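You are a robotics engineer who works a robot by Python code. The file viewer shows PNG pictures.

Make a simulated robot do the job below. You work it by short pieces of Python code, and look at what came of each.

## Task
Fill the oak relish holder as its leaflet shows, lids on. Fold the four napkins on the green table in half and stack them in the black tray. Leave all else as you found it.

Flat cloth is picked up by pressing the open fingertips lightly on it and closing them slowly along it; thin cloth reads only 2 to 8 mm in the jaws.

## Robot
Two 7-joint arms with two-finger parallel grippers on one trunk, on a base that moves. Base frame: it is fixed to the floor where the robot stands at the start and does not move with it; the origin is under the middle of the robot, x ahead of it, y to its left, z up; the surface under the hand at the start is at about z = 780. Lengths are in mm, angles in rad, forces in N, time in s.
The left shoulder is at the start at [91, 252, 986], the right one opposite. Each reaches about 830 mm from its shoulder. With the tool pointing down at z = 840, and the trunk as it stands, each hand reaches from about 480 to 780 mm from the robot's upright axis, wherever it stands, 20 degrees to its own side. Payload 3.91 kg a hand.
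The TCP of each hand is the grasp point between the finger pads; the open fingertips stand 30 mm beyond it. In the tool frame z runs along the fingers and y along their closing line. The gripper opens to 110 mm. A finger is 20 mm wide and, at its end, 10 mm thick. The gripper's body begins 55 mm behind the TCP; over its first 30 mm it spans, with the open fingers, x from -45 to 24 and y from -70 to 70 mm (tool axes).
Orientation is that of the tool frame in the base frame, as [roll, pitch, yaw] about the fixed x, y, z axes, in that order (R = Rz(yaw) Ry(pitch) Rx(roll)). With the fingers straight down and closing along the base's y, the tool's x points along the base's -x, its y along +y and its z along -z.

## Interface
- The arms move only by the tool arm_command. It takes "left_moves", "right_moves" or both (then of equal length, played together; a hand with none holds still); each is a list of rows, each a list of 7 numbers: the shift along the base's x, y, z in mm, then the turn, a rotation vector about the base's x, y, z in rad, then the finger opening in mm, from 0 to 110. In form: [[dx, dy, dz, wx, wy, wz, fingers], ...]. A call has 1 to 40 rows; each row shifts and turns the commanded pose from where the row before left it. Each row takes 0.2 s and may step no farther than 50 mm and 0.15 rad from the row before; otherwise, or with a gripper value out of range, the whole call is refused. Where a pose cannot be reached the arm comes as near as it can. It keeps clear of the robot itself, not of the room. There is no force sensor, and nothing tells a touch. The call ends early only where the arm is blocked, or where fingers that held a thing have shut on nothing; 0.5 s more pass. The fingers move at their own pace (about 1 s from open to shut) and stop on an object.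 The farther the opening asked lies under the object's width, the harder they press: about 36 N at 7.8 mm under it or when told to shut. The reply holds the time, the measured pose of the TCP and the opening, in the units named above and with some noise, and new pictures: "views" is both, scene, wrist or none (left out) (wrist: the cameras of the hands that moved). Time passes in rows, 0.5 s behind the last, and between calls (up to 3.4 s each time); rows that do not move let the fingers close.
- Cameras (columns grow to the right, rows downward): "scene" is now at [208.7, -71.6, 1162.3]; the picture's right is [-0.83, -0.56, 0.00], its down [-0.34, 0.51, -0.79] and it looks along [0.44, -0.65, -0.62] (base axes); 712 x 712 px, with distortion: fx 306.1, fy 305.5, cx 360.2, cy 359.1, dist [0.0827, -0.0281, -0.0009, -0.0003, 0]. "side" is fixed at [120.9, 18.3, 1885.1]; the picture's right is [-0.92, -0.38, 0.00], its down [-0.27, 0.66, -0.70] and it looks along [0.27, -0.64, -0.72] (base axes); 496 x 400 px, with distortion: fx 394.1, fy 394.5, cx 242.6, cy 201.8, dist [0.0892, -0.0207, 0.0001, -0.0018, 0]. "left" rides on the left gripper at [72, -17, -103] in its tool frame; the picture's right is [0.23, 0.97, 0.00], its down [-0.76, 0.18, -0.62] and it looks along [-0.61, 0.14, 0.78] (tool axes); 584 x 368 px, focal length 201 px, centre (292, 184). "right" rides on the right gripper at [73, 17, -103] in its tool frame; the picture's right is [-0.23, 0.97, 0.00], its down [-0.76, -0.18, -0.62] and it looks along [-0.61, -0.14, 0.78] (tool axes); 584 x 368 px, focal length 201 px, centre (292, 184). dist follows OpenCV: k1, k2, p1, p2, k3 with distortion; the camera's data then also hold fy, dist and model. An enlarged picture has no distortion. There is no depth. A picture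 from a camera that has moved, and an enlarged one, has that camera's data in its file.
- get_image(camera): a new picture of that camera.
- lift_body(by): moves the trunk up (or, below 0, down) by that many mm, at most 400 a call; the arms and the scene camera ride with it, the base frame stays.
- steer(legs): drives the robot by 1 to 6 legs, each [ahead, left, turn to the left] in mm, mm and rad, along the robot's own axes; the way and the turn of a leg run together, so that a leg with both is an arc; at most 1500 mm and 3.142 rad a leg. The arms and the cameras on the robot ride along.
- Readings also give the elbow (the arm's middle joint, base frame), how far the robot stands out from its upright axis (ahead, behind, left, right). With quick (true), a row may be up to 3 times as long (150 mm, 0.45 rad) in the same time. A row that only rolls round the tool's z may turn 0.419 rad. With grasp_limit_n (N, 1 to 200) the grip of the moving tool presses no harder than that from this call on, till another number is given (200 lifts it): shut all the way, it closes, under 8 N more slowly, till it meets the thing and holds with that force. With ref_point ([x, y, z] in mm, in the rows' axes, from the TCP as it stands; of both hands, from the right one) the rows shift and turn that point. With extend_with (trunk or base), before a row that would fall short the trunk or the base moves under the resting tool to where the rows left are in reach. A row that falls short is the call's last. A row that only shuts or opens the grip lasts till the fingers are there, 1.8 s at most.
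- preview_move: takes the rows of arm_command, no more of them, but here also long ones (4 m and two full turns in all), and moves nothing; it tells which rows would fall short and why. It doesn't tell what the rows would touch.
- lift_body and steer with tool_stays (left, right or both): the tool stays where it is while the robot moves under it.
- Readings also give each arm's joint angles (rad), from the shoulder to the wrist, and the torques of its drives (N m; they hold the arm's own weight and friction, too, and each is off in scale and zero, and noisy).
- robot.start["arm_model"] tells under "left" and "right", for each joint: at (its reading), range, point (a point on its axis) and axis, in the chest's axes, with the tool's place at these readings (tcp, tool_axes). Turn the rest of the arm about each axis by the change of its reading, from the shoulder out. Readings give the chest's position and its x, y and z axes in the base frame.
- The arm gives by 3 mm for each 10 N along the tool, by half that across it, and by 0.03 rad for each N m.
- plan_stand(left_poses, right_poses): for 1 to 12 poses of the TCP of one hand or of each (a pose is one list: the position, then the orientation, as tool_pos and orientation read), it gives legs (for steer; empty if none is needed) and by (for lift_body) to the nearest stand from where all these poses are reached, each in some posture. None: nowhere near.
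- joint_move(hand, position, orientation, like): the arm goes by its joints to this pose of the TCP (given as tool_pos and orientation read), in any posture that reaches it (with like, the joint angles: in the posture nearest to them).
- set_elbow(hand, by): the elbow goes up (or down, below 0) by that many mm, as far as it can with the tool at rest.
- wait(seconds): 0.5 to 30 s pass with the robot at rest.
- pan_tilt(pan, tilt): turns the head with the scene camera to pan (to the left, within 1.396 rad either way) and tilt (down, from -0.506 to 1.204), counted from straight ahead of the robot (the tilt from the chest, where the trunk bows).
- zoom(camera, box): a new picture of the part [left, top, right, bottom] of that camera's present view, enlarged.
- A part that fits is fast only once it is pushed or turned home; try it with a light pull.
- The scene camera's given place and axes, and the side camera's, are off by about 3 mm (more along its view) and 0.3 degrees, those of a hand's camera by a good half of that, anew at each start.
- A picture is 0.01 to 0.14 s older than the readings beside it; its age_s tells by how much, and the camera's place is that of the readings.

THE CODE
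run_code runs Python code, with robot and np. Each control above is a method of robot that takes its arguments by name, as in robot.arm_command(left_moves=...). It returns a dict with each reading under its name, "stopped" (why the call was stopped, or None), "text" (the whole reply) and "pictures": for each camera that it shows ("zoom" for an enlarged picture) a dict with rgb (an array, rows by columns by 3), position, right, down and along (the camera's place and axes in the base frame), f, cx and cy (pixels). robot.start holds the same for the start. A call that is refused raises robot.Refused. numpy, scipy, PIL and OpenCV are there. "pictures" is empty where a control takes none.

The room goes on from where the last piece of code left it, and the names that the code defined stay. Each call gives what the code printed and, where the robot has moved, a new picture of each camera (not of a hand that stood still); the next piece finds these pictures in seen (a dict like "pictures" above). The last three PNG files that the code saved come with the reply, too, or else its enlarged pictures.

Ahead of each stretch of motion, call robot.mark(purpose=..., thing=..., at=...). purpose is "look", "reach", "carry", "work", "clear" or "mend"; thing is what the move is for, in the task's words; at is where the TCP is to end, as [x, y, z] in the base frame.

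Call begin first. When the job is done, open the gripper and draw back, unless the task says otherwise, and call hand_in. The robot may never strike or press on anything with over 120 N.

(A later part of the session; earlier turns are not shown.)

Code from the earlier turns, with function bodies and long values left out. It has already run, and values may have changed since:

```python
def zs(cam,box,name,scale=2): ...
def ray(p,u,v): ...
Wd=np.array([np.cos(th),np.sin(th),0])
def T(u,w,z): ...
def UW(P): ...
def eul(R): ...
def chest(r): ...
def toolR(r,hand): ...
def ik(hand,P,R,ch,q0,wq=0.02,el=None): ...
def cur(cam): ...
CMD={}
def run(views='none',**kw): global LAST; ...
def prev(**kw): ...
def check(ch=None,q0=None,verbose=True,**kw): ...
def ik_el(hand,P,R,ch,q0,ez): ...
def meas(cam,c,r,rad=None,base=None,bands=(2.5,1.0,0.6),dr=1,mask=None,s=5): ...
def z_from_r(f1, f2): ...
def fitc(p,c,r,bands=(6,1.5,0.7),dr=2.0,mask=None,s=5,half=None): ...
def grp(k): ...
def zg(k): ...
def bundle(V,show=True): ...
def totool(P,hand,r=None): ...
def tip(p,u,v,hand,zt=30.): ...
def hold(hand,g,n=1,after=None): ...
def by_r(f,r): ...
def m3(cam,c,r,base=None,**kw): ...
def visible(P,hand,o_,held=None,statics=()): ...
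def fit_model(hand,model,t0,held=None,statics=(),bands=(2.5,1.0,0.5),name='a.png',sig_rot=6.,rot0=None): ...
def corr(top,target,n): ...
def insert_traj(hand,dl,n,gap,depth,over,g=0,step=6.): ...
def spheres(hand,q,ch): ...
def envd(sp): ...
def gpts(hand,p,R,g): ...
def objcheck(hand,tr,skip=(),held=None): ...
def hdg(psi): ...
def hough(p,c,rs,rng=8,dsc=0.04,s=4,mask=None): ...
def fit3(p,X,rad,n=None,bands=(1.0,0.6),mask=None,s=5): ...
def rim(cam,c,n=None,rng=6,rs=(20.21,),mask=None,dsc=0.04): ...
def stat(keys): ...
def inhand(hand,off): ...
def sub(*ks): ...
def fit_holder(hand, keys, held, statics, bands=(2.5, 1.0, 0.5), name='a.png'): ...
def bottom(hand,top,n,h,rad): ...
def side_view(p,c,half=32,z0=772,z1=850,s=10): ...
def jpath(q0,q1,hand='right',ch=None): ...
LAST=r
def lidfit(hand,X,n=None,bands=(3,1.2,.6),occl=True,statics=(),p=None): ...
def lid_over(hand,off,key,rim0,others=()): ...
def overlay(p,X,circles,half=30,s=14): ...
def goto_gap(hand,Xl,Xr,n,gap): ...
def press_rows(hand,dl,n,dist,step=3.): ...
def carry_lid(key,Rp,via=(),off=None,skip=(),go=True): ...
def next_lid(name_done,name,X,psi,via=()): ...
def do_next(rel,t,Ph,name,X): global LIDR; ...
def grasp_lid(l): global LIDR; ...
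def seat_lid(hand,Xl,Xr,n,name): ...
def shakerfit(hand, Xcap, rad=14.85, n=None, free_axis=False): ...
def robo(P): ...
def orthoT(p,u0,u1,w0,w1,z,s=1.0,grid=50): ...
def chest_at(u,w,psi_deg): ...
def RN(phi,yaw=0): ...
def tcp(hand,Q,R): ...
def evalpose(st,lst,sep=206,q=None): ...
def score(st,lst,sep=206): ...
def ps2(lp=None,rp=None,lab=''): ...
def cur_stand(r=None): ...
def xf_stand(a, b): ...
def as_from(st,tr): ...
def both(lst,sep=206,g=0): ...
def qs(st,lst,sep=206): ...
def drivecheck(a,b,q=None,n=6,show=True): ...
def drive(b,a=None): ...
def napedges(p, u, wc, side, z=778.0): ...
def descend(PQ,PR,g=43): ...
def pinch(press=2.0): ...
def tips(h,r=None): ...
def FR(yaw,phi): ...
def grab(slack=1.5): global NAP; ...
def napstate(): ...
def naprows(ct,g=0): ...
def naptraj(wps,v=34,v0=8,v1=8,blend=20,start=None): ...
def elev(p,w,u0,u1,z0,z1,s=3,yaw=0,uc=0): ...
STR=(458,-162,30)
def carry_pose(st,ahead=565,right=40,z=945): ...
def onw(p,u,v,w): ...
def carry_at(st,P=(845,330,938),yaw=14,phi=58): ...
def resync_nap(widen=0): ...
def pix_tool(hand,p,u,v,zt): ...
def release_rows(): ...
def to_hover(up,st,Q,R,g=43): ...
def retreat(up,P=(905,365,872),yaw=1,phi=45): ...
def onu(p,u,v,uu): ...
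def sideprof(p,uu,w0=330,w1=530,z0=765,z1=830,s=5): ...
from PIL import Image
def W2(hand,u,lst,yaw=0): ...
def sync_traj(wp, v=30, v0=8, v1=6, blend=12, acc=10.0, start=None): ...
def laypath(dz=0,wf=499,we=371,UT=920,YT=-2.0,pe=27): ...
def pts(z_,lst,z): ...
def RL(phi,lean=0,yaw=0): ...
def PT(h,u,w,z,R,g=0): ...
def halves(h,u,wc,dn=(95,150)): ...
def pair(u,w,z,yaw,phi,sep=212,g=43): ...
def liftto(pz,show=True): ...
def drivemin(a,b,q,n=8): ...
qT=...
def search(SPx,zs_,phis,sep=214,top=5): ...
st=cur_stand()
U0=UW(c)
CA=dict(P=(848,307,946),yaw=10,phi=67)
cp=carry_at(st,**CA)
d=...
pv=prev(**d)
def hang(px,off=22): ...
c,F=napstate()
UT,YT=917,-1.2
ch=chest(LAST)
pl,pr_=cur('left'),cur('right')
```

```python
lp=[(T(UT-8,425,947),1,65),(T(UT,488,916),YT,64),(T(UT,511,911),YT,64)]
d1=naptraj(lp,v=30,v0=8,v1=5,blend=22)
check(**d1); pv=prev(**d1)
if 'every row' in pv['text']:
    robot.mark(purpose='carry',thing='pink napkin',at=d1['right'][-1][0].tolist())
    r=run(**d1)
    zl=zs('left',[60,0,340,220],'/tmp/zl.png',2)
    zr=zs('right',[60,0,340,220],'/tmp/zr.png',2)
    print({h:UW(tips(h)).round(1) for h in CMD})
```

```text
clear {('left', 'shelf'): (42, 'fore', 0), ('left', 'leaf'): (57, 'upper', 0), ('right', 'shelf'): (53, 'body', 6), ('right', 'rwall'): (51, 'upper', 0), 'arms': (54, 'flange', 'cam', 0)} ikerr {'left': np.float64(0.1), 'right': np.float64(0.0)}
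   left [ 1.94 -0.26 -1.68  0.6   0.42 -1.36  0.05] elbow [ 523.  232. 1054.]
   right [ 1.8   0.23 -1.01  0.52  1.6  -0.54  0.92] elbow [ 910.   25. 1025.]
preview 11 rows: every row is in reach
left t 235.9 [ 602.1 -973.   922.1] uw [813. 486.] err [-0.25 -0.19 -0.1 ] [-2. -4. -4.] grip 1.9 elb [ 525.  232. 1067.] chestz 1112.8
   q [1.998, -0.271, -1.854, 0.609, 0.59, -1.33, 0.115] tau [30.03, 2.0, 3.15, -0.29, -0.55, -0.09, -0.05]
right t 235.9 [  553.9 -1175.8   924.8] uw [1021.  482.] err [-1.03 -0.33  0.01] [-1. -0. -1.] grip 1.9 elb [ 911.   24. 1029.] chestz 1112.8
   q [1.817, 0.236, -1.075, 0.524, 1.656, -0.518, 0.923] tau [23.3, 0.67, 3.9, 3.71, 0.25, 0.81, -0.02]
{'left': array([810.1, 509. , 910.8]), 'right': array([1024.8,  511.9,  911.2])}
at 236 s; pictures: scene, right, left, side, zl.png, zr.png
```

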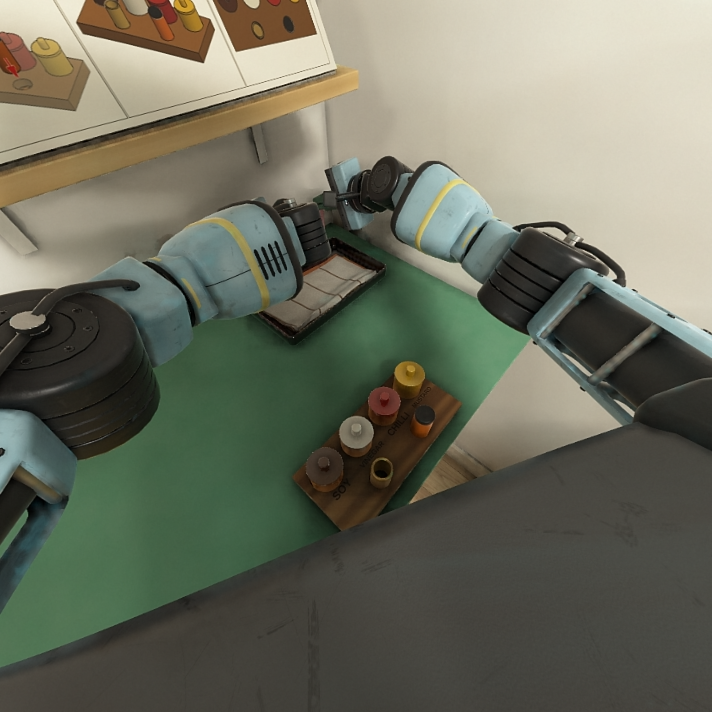

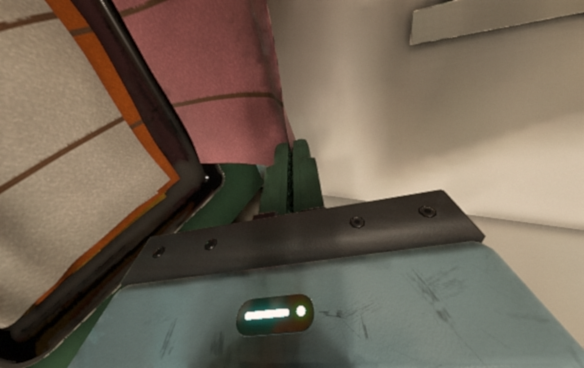

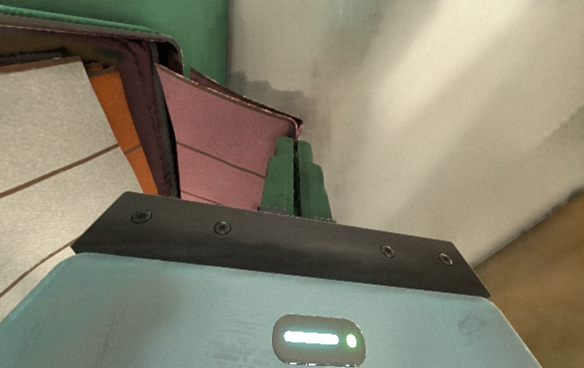

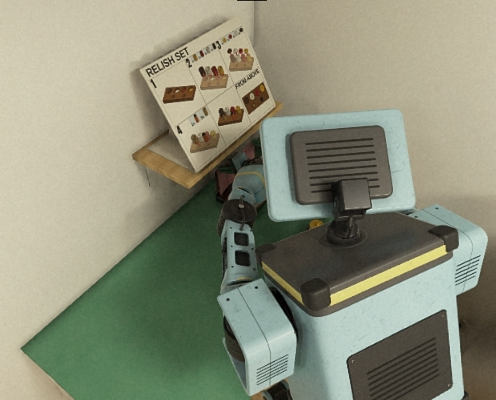

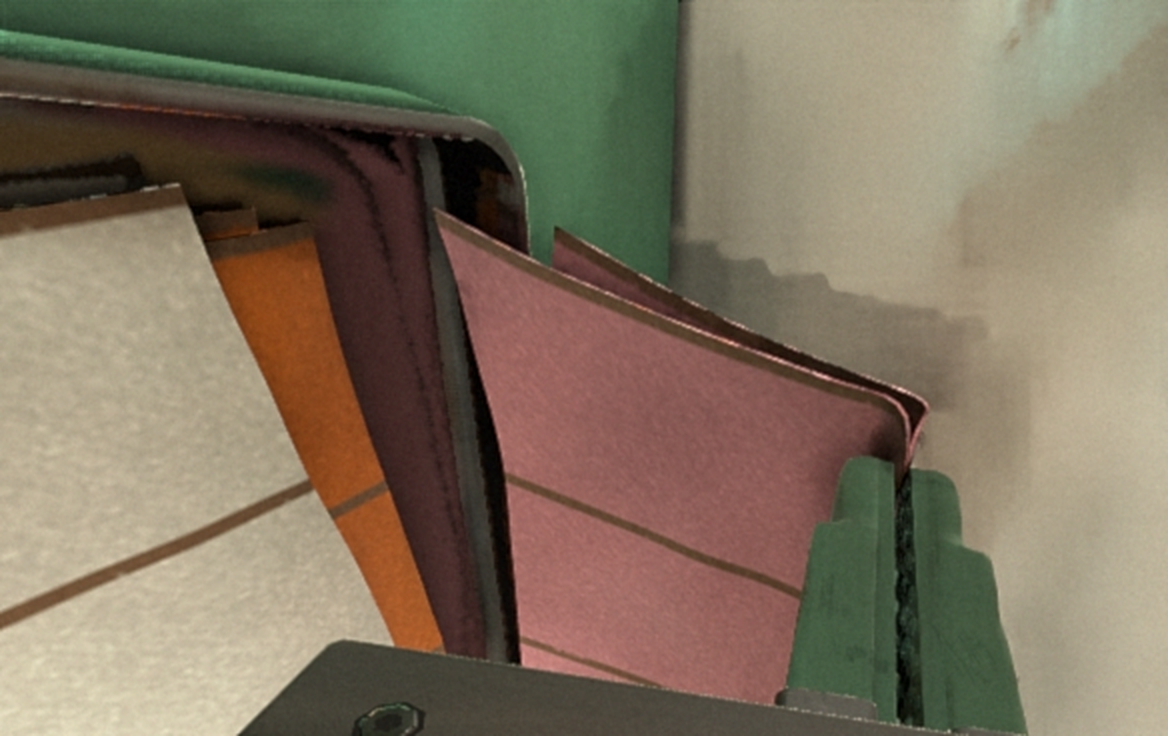

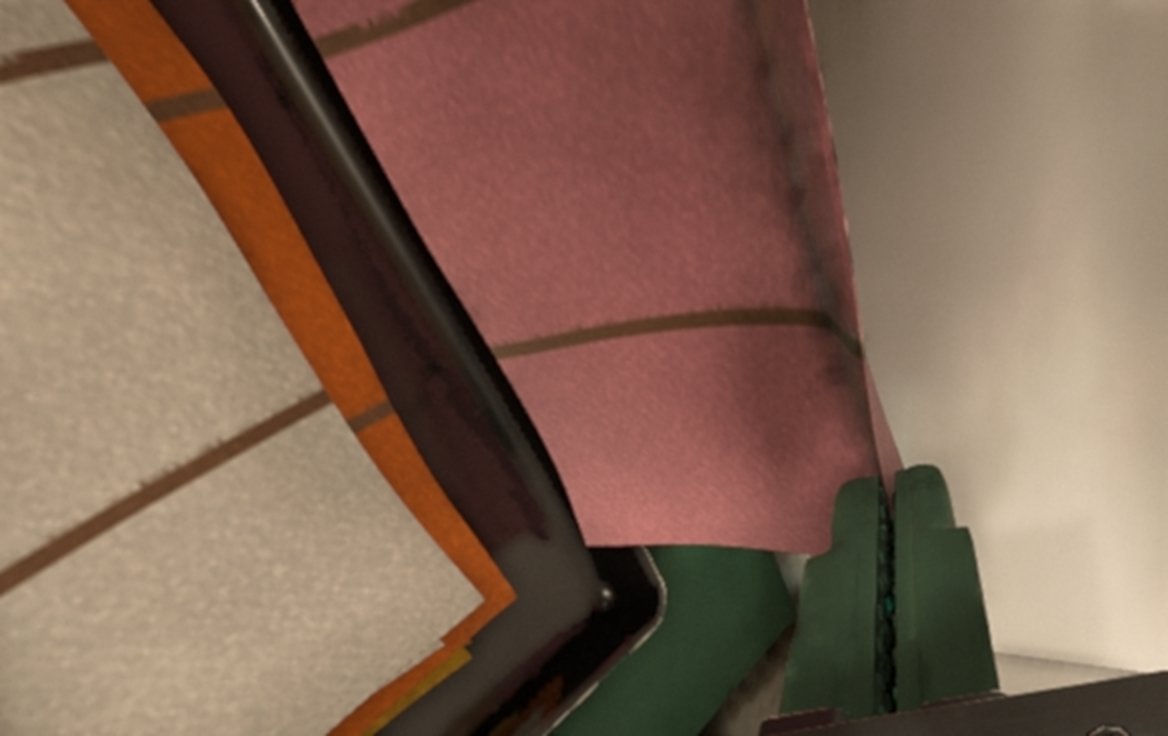

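```python
lp2=[(T(UT,499,895),YT,62),(T(UT,474,873),YT,56),(T(UT,444,851),YT,49),(T(UT,412,830),YT,43),(T(UT,378,812),YT,38)]
d2=naptraj(lp2,v=19,v0=7,v1=5,blend=12)
check(**d2)
r=run(**d2)
zl=zs('left',[170,40,410,220],'/tmp/zl.png',2)
zr=zs('right',[150,0,410,200],'/tmp/zr.png',2)
print({h:UW(tips(h)).round(1) for h in CMD})
Image.fromarray(np.hstack([orthoT(zl,750,900,330,530,792,3.5),orthoT(zr,930,1080,330,530,792,3.5)])).save('/tmp/o.png')
```

```text
clear {('left', 'shelf'): (64, 'fore', 0), ('left', 'table'): (47, 'body', 10), ('right', 'rwall'): (59, 'fore', 9), ('right', 'table'): (52, 'body', 10), 'arms': (54, 'flange', 'cam', 0)} ikerr {'left': np.float64(0.1), 'right': np.float64(0.0)}
   left [ 1.82 -0.21 -1.55  0.9   0.66 -1.55  0.12] elbow [ 508.  238. 1020.]
   right [ 1.78  0.59 -1.37  1.09  1.37 -0.81  1.52] elbow [ 985.  -64. 1021.]
left t 239.3 [ 478.8 -946.3  832.8] uw [813. 360.] err [-0.64 -0.22  0.75] [1. 3. 2.] grip 1.9 elb [ 512.  242. 1039.] chestz 1111.5
   q [1.902, -0.216, -1.691, 0.906, 0.824, -1.501, 0.18] tau [27.91, 0.07, 5.11, 1.05, -0.28, -0.04, -0.03]
right t 239.3 [  433.8 -1149.1   837.7] uw [1020.  359.] err [-0.12  0.01 -0.14] [ 1.  2. -0.] grip 1.9 elb [ 986.  -63. 1021.] chestz 1111.5
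   q [1.791, 0.586, -1.375, 1.093, 1.379, -0.817, 1.522] tau [20.93, 0.93, 7.11, 1.35, 0.0, 0.64, 0.05]
{'left': array([810.1, 375.4, 812.4]), 'right': array([1024.2,  379.8,  812.1])}
at 239 s; pictures: scene, right, left, side, zl.png, zr.png, o.png
```

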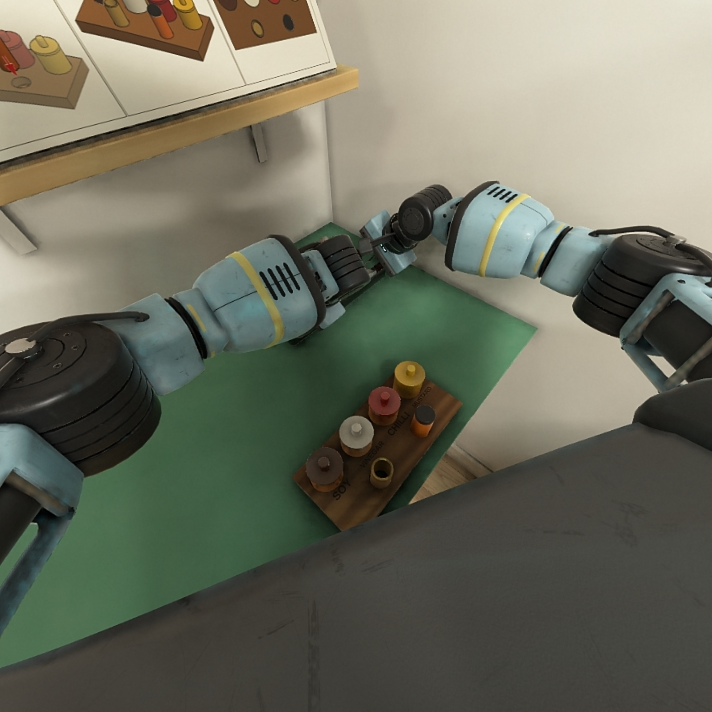

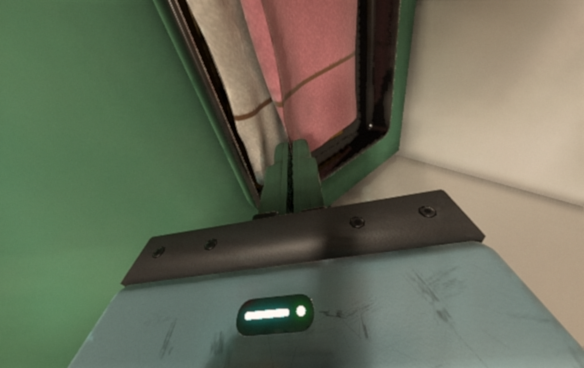

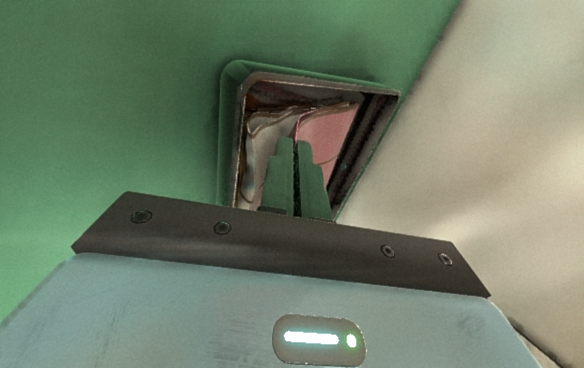

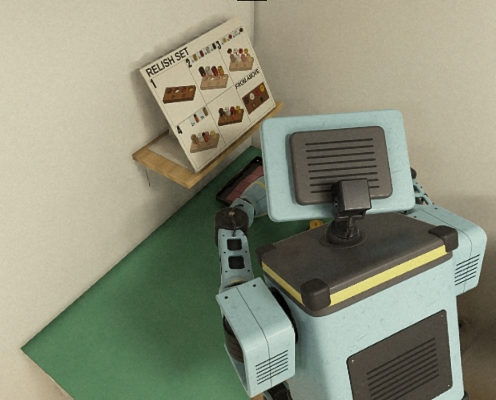

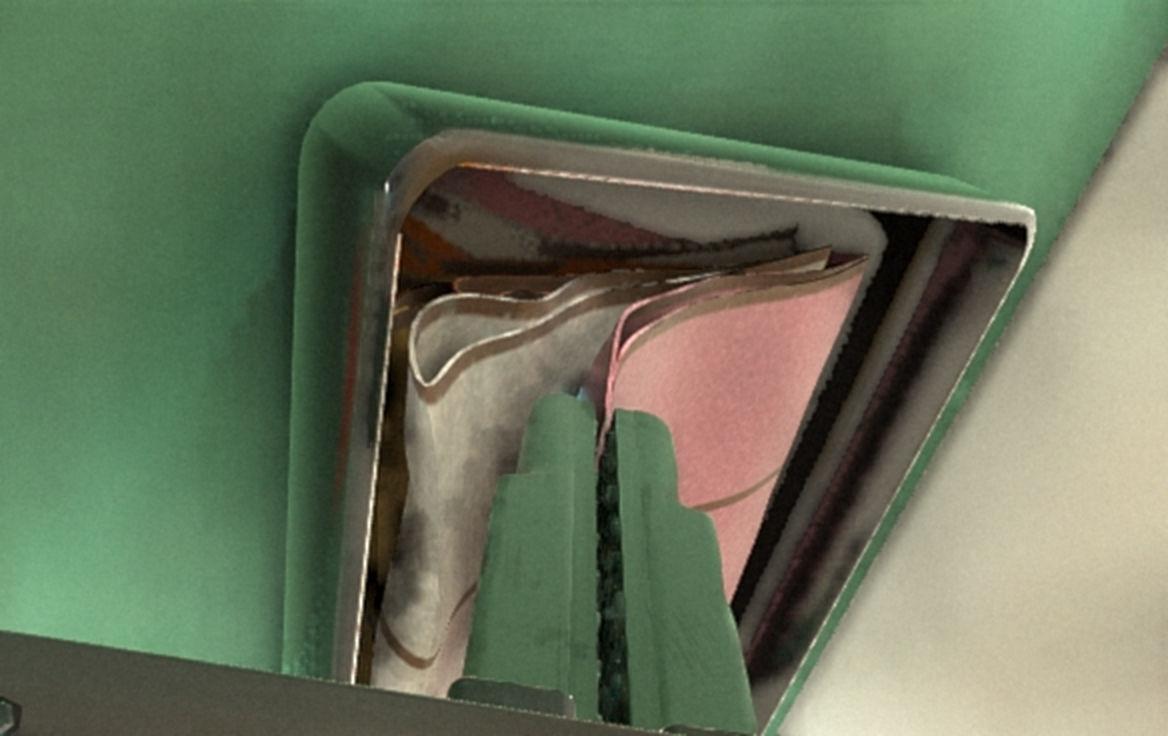

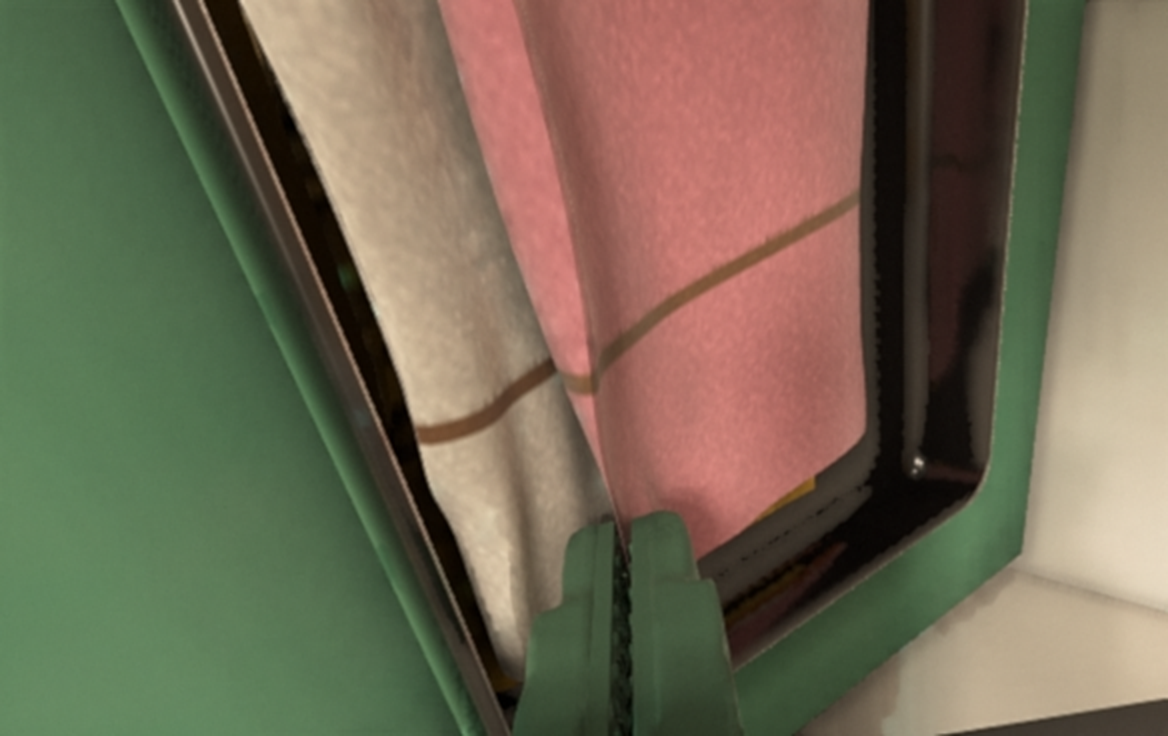

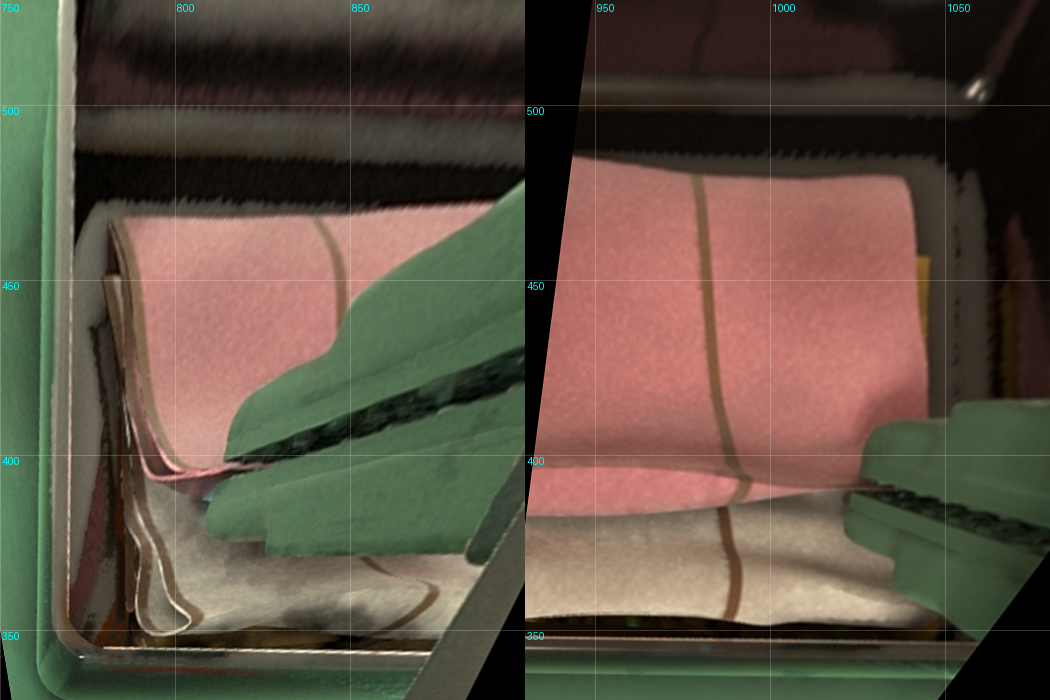

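```python
F=FR(YT,41)
pull=naprows([(T(UT,375,811.5),FR(YT,39),0),(T(UT,371,811),FR(YT,40),0),(T(UT,368,811),F,0)])
c2=T(UT,368,811)
rel=naprows([(c2+[0,0,3.5],F,0)],g=13)
up=naprows([(c2-5*Wd+[0,0,10],F,0),(c2-11*Wd+[0,0,20],F,0),(c2-12*Wd+[0,0,33],F,0),(c2-6*Wd+[0,0,45],F,0)],g=13)
robot.mark(purpose='work',thing='pink napkin (lay its fold down)',at=pull['right'][-1][0].tolist())
r=run(**pull)
robot.mark(purpose='clear',thing='pink napkin',at=up['right'][-1][0].tolist())
r=run(**{h:rel[h]+up[h] for h in up})
zl=zs('left',[170,40,410,220],'/tmp/zl.png',2)
zr=zs('right',[150,0,410,200],'/tmp/zr.png',2)
Image.fromarray(np.vstack([np.hstack([orthoT(zl,750,900,330,530,795,3.33),orthoT(zr,930,1080,330,530,795,3.33)])[:,:998],sideprof(zl,787,z0=775,z1=840)[:,:998]])).save('/tmp/o.png')
```

```text
left t 240.5 [ 468.3 -944.4  830.3] uw [813. 349.] err [-0.35 -0.63  0.09] [ 3. -2.  1.] grip 1.9 elb [ 514.  238. 1037.] chestz 1111.9
   q [1.895, -0.229, -1.721, 0.941, 0.782, -1.529, 0.234] tau [27.22, 0.49, 5.47, 1.22, -0.31, -0.12, -0.03]
right t 240.5 [  422.6 -1146.8   835.5] uw [1020.  347.] err [-0.25 -0.06 -0.18] [ 4.  2. -1.] grip 1.9 elb [ 996.  -83. 1019.] chestz 1111.9
   q [1.772, 0.649, -1.395, 1.182, 1.365, -0.74, 1.562] tau [20.18, 1.29, 7.29, 1.49, -0.04, 0.66, 0.06]
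left t 242.0 [ 462.3 -942.9  875.9] uw [813. 343.] err [-0.49 -0.39  0.69] [ 3. -2.  1.] grip 13.0 elb [ 512.  247. 1063.] chestz 1111.5
   q [1.977, -0.208, -1.688, 1.025, 0.838, -1.606, 0.234] tau [27.05, 0.73, 5.76, 0.78, -0.35, -0.08, -0.04]
right t 242.0 [  416.8 -1145.9   880.4] uw [1021.  341.] err [-0.18 -0.43 -0.28] [ 4.  2. -1.] grip 13.0 elb [1005.  -91. 1037.] chestz 1111.5
   q [1.829, 0.693, -1.367, 1.264, 1.361, -0.826, 1.604] tau [20.04, 0.79, 8.03, 1.82, -0.06, 0.69, 0.03]
at 242 s; pictures: scene, right, left, side, zl.png, zr.png, o.png
```

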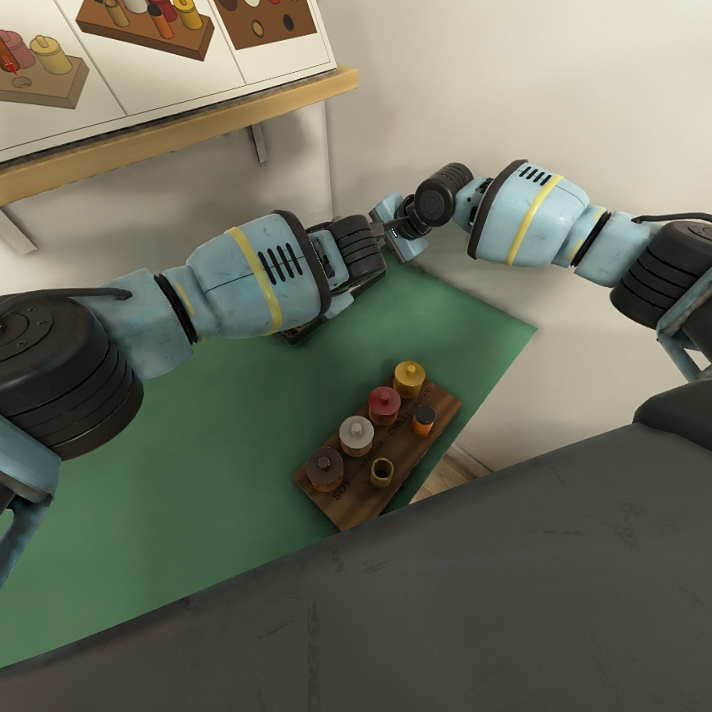

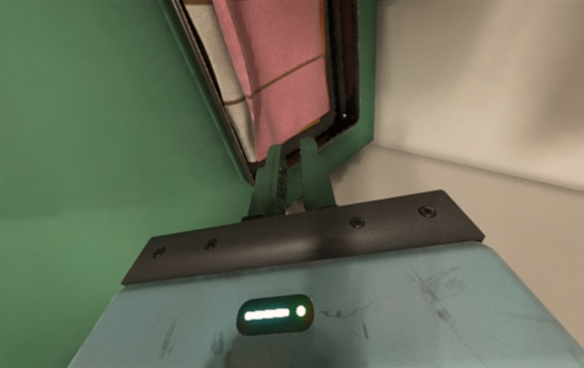

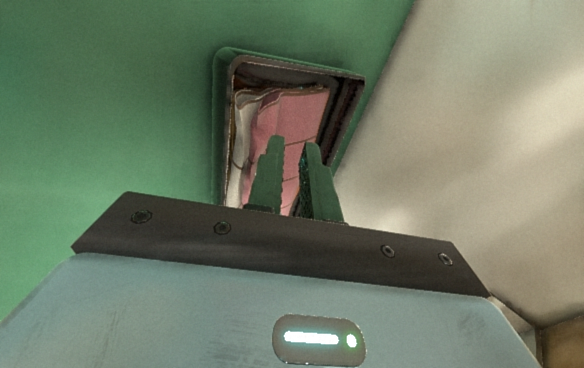

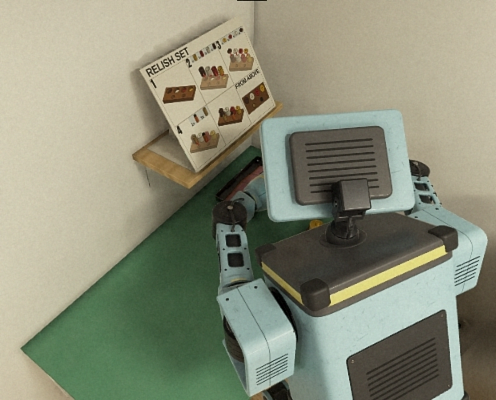

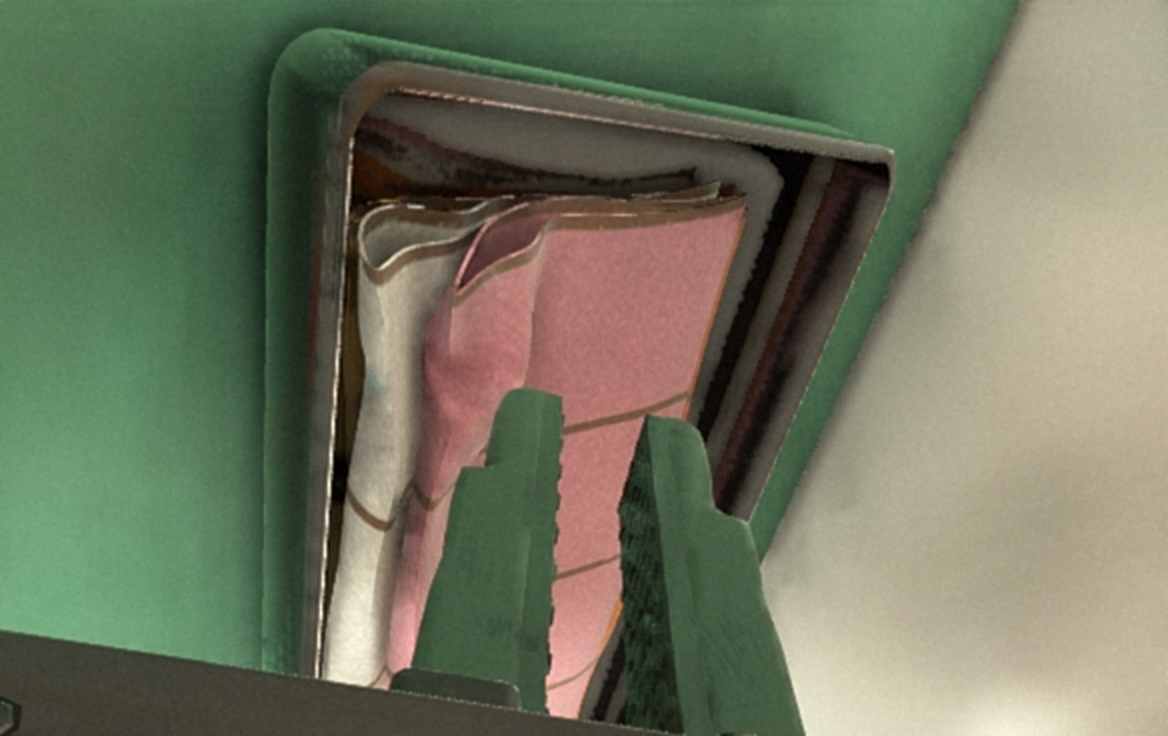

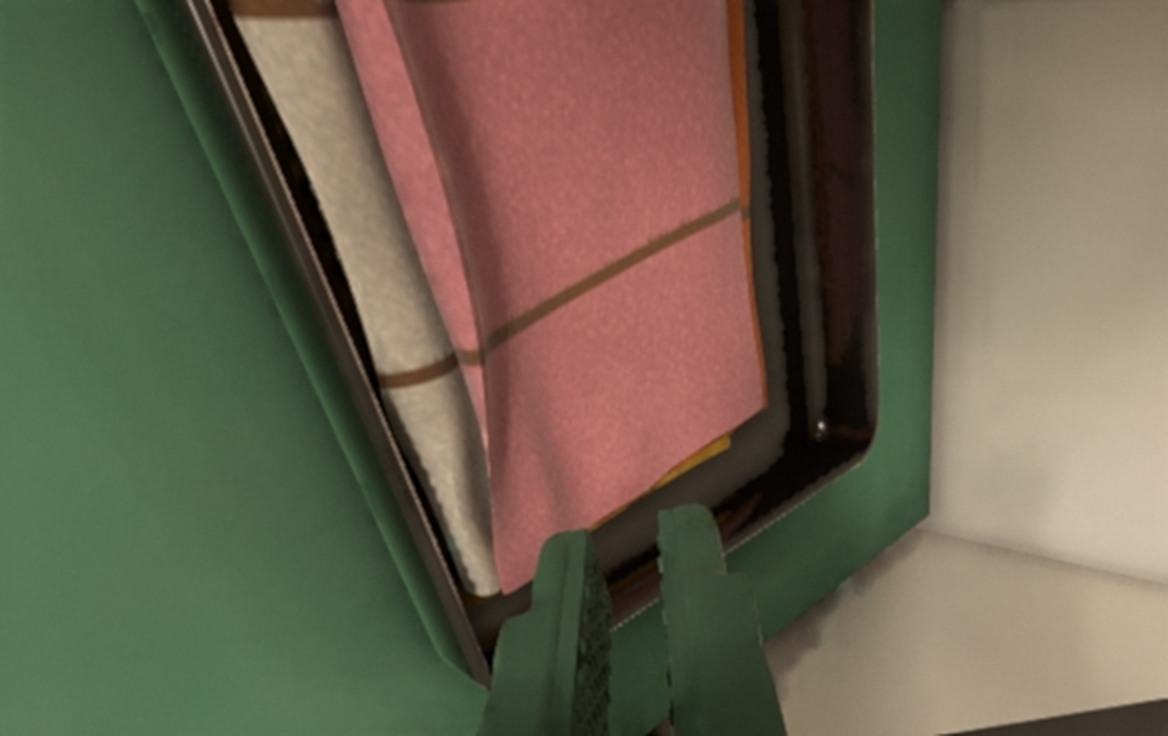

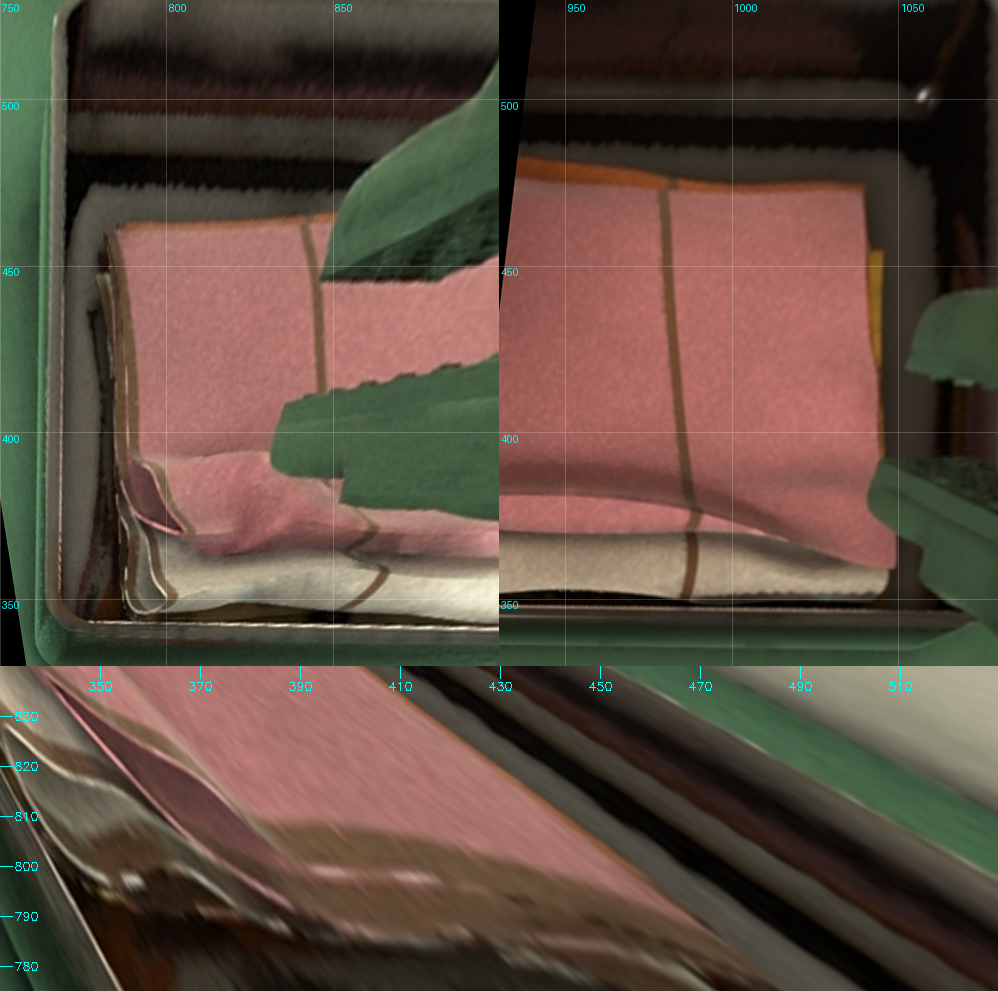

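```python
wp={'left':W2('left',808,[(390,838,34,0),(386,817,26,0),(373,807,18,0),(367,801,14,0),(366,797,14,0)]),
    'right':W2('right',998,[(398,838,34,0),(396,816,27,0),(382,807,20,0),(375,801,16,0),(374,797,16,0)])}
d=sync_traj(wp,v=19,v0=7,v1=3,blend=8,acc=5.)
check(**d); pv=prev(**d)
for h in d:
    U=np.array([UW(x) for x in gpts(h,*d[h][-1])]); print(h,'min w below 814',U[U[:,2]<814][:,1].min().round(1), 'min z',U[:,2].min().round(1))
if 'every row' in pv['text']:
    robot.mark(purpose='work',thing='pink napkin (smooth its fold flat)',at=d['right'][-1][0].tolist())
    r=run(**d)
    zl=zs('left',[170,40,430,230],'/tmp/zl.png',2)
    zr=zs('right',[150,0,410,200],'/tmp/zr.png',2)
    z5=zs('scene',[235,220,395,350],'/tmp/zs.png',1.2)
```

```text
clear {('left', 'shelf'): (63, 'fore', 8), ('left', 'table'): (67, 'body', 10), ('right', 'rwall'): (57, 'fore', 0), 'arms': (31, 'flange', 'cam', 10)} ikerr {'left': np.float64(0.0), 'right': np.float64(0.0)}
   left [ 1.89 -0.22 -1.53  0.69  1.14 -1.45 -0.12] elbow [ 512.  241. 1041.]
   right [ 1.9   0.32 -1.46  0.74  1.44 -1.2   1.46] elbow [ 932.   11. 1045.]
preview 11 rows: every row is in reach
left min w below 814 351.5 min z 794.6
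right min w below 814 358.9 min z 794.2
left t 244.6 [ 478.8 -944.4  822.3] uw [811. 359.] err [-0.52 -0.49  0.29] [ 4. -2.  1.] grip 0.0 elb [ 513.  238. 1037.] chestz 1112.0
   q [1.873, -0.227, -1.478, 0.675, 1.086, -1.464, -0.127] tau [29.36, 0.2, 4.39, 1.74, -0.01, 0.05, -0.07]
right t 244.6 [  444.4 -1124.6   828.8] uw [994. 364.] err [-0.37 -0.42  0.13] [ 0. -3.  0.] grip 0.0 elb [ 933.   10. 1045.] chestz 1112.0
   q [1.901, 0.323, -1.457, 0.738, 1.443, -1.194, 1.459] tau [21.62, -0.68, 5.37, 1.08, 0.11, 0.33, -0.03]
at 245 s; pictures: scene, right, left, side, zl.png, zr.png, zs.png
```

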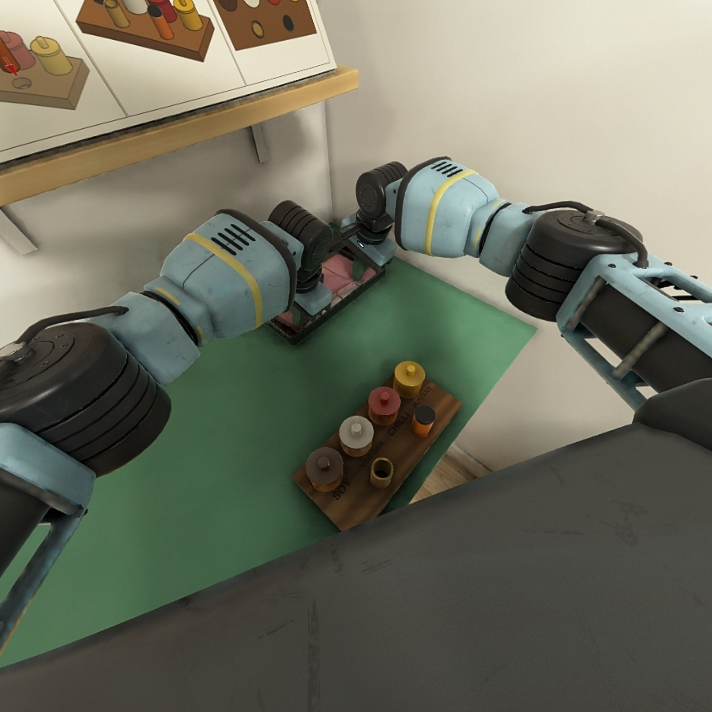

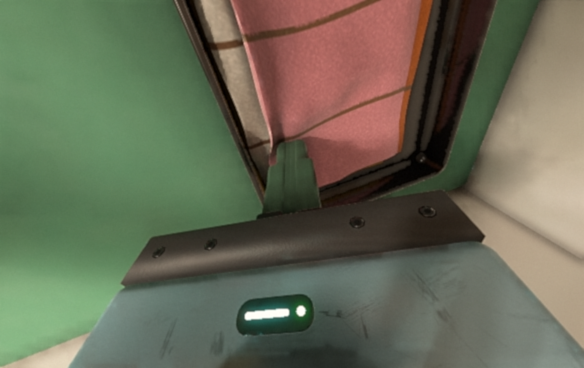

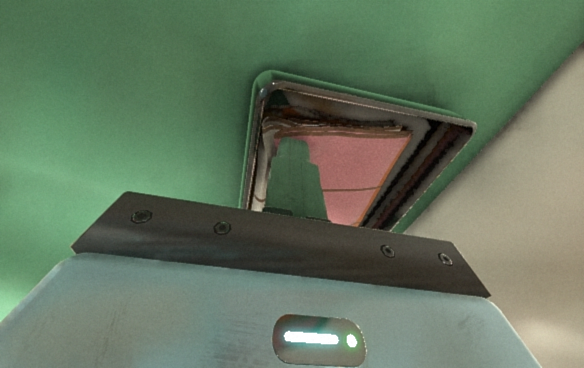

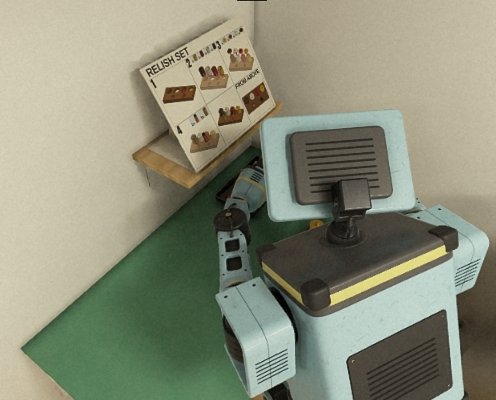

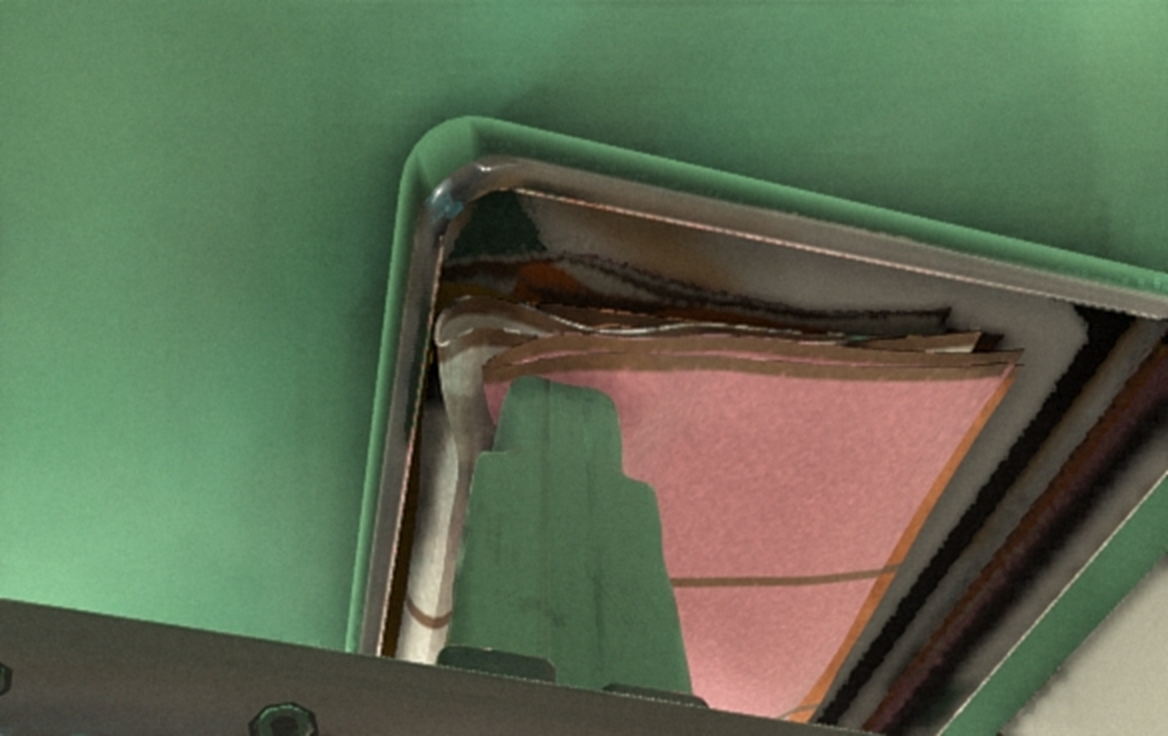

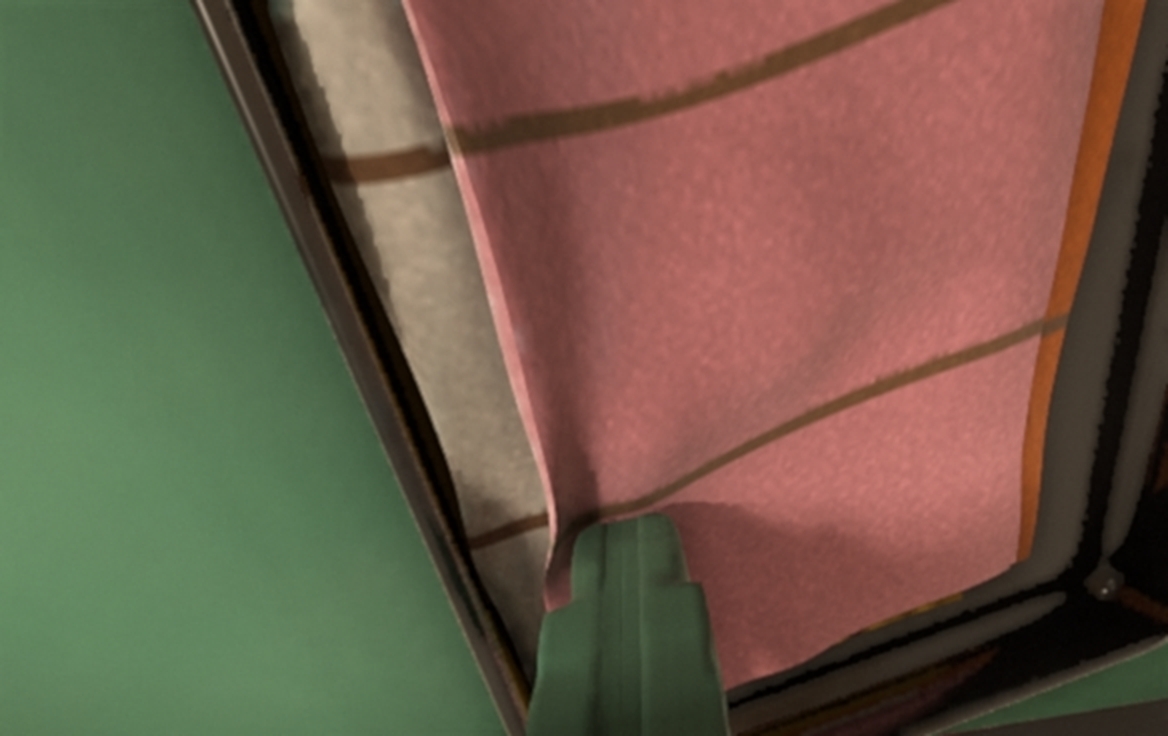

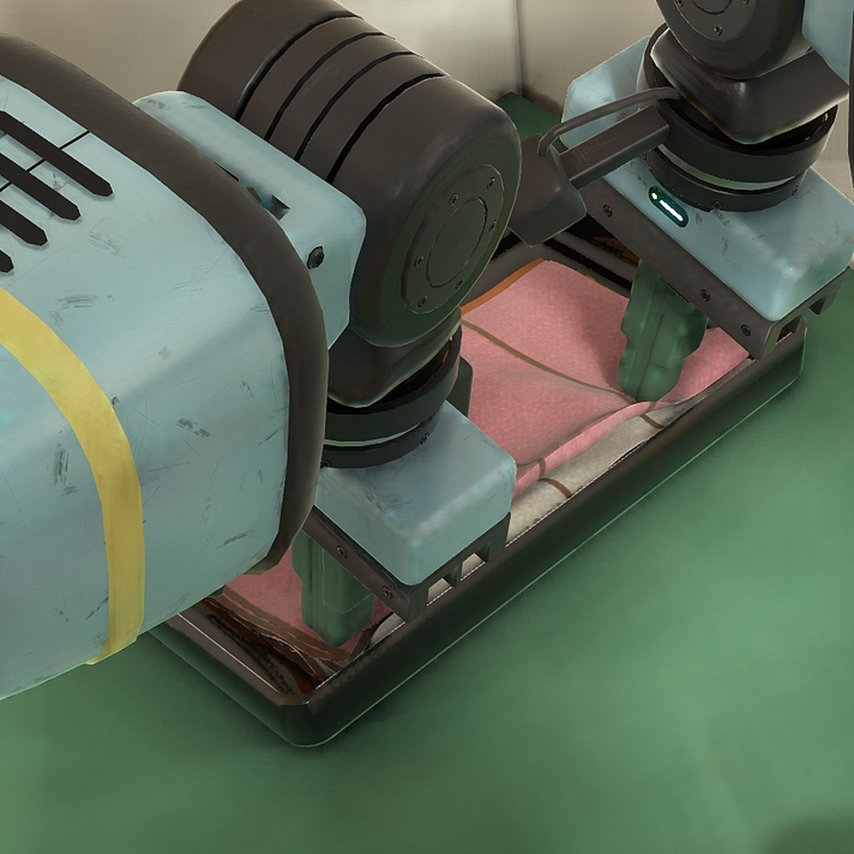

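```python
pz=pair(872,305,925,8,58,sep=222,g=70)
wp={h:W2(h,u,[(w+1,815,p+1,0)])+W2(h,u2,[(w-3,858,30,22)])+[pz[h]] for h,u,u2,w,p in(('left',808,802,366,14),('right',998,1000,374,16))}
d=sync_traj(wp,v=34,v0=6,v1=8,blend=16)
qq=check(**d); pv=prev(**d)
if 'every row' in pv['text']:
    robot.mark(purpose='clear',thing='pink napkin',at=d['right'][-1][0].tolist())
    r=run(**d)
    zl=zs('left',[170,40,370,200],'/tmp/zl.png',2)
    zr=zs('right',[150,0,390,200],'/tmp/zr.png',2)
    zh=zs('scene',[270,340,490,550],'/tmp/zs.png',1.2)
```

```text
clear {('left', 'shelf'): (37, 'upper', 8), ('left', 'leaf'): (55, 'fore', 9), ('right', 'shelf'): (67, 'wrist', 1), ('right', 'rwall'): (38, 'upper', 9), 'arms': (31, 'flange', 'cam', 0)} ikerr {'left': np.float64(0.0), 'right': np.float64(0.0)}
   left [ 2.2  -0.08 -1.87  1.6   0.79 -1.76  0.51] elbow [ 479.  278. 1131.]
   right [ 1.71  1.01 -1.27  1.92  0.74 -0.77  2.34] elbow [1033. -195. 1035.]
preview 11 rows: every row is in reach
left t 247.4 [ 430.2 -883.4  938.9] uw [761. 299.] err [ 0.38 -0.32  0.31] [1. 2. 2.] grip 71.0 elb [ 474.  284. 1104.] chestz 1112.6
   q [2.11, -0.054, -1.78, 1.602, 0.684, -1.831, 0.436] tau [23.59, 1.89, 7.36, 0.14, -0.34, -0.2, -0.08]
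right t 247.4 [  348.9 -1082.1   941.7] uw [973. 261.] err [-0.22  0.91 -0.13] [ 4.  0. -0.] grip 70.7 elb [1034. -195. 1044.] chestz 1112.6
   q [1.759, 1.014, -1.34, 1.923, 0.742, -0.749, 2.374] tau [14.94, 2.08, 8.4, 1.05, -0.32, 0.76, 0.02]
at 247 s; pictures: scene, right, left, side, zl.png, zr.png, zs.png
```

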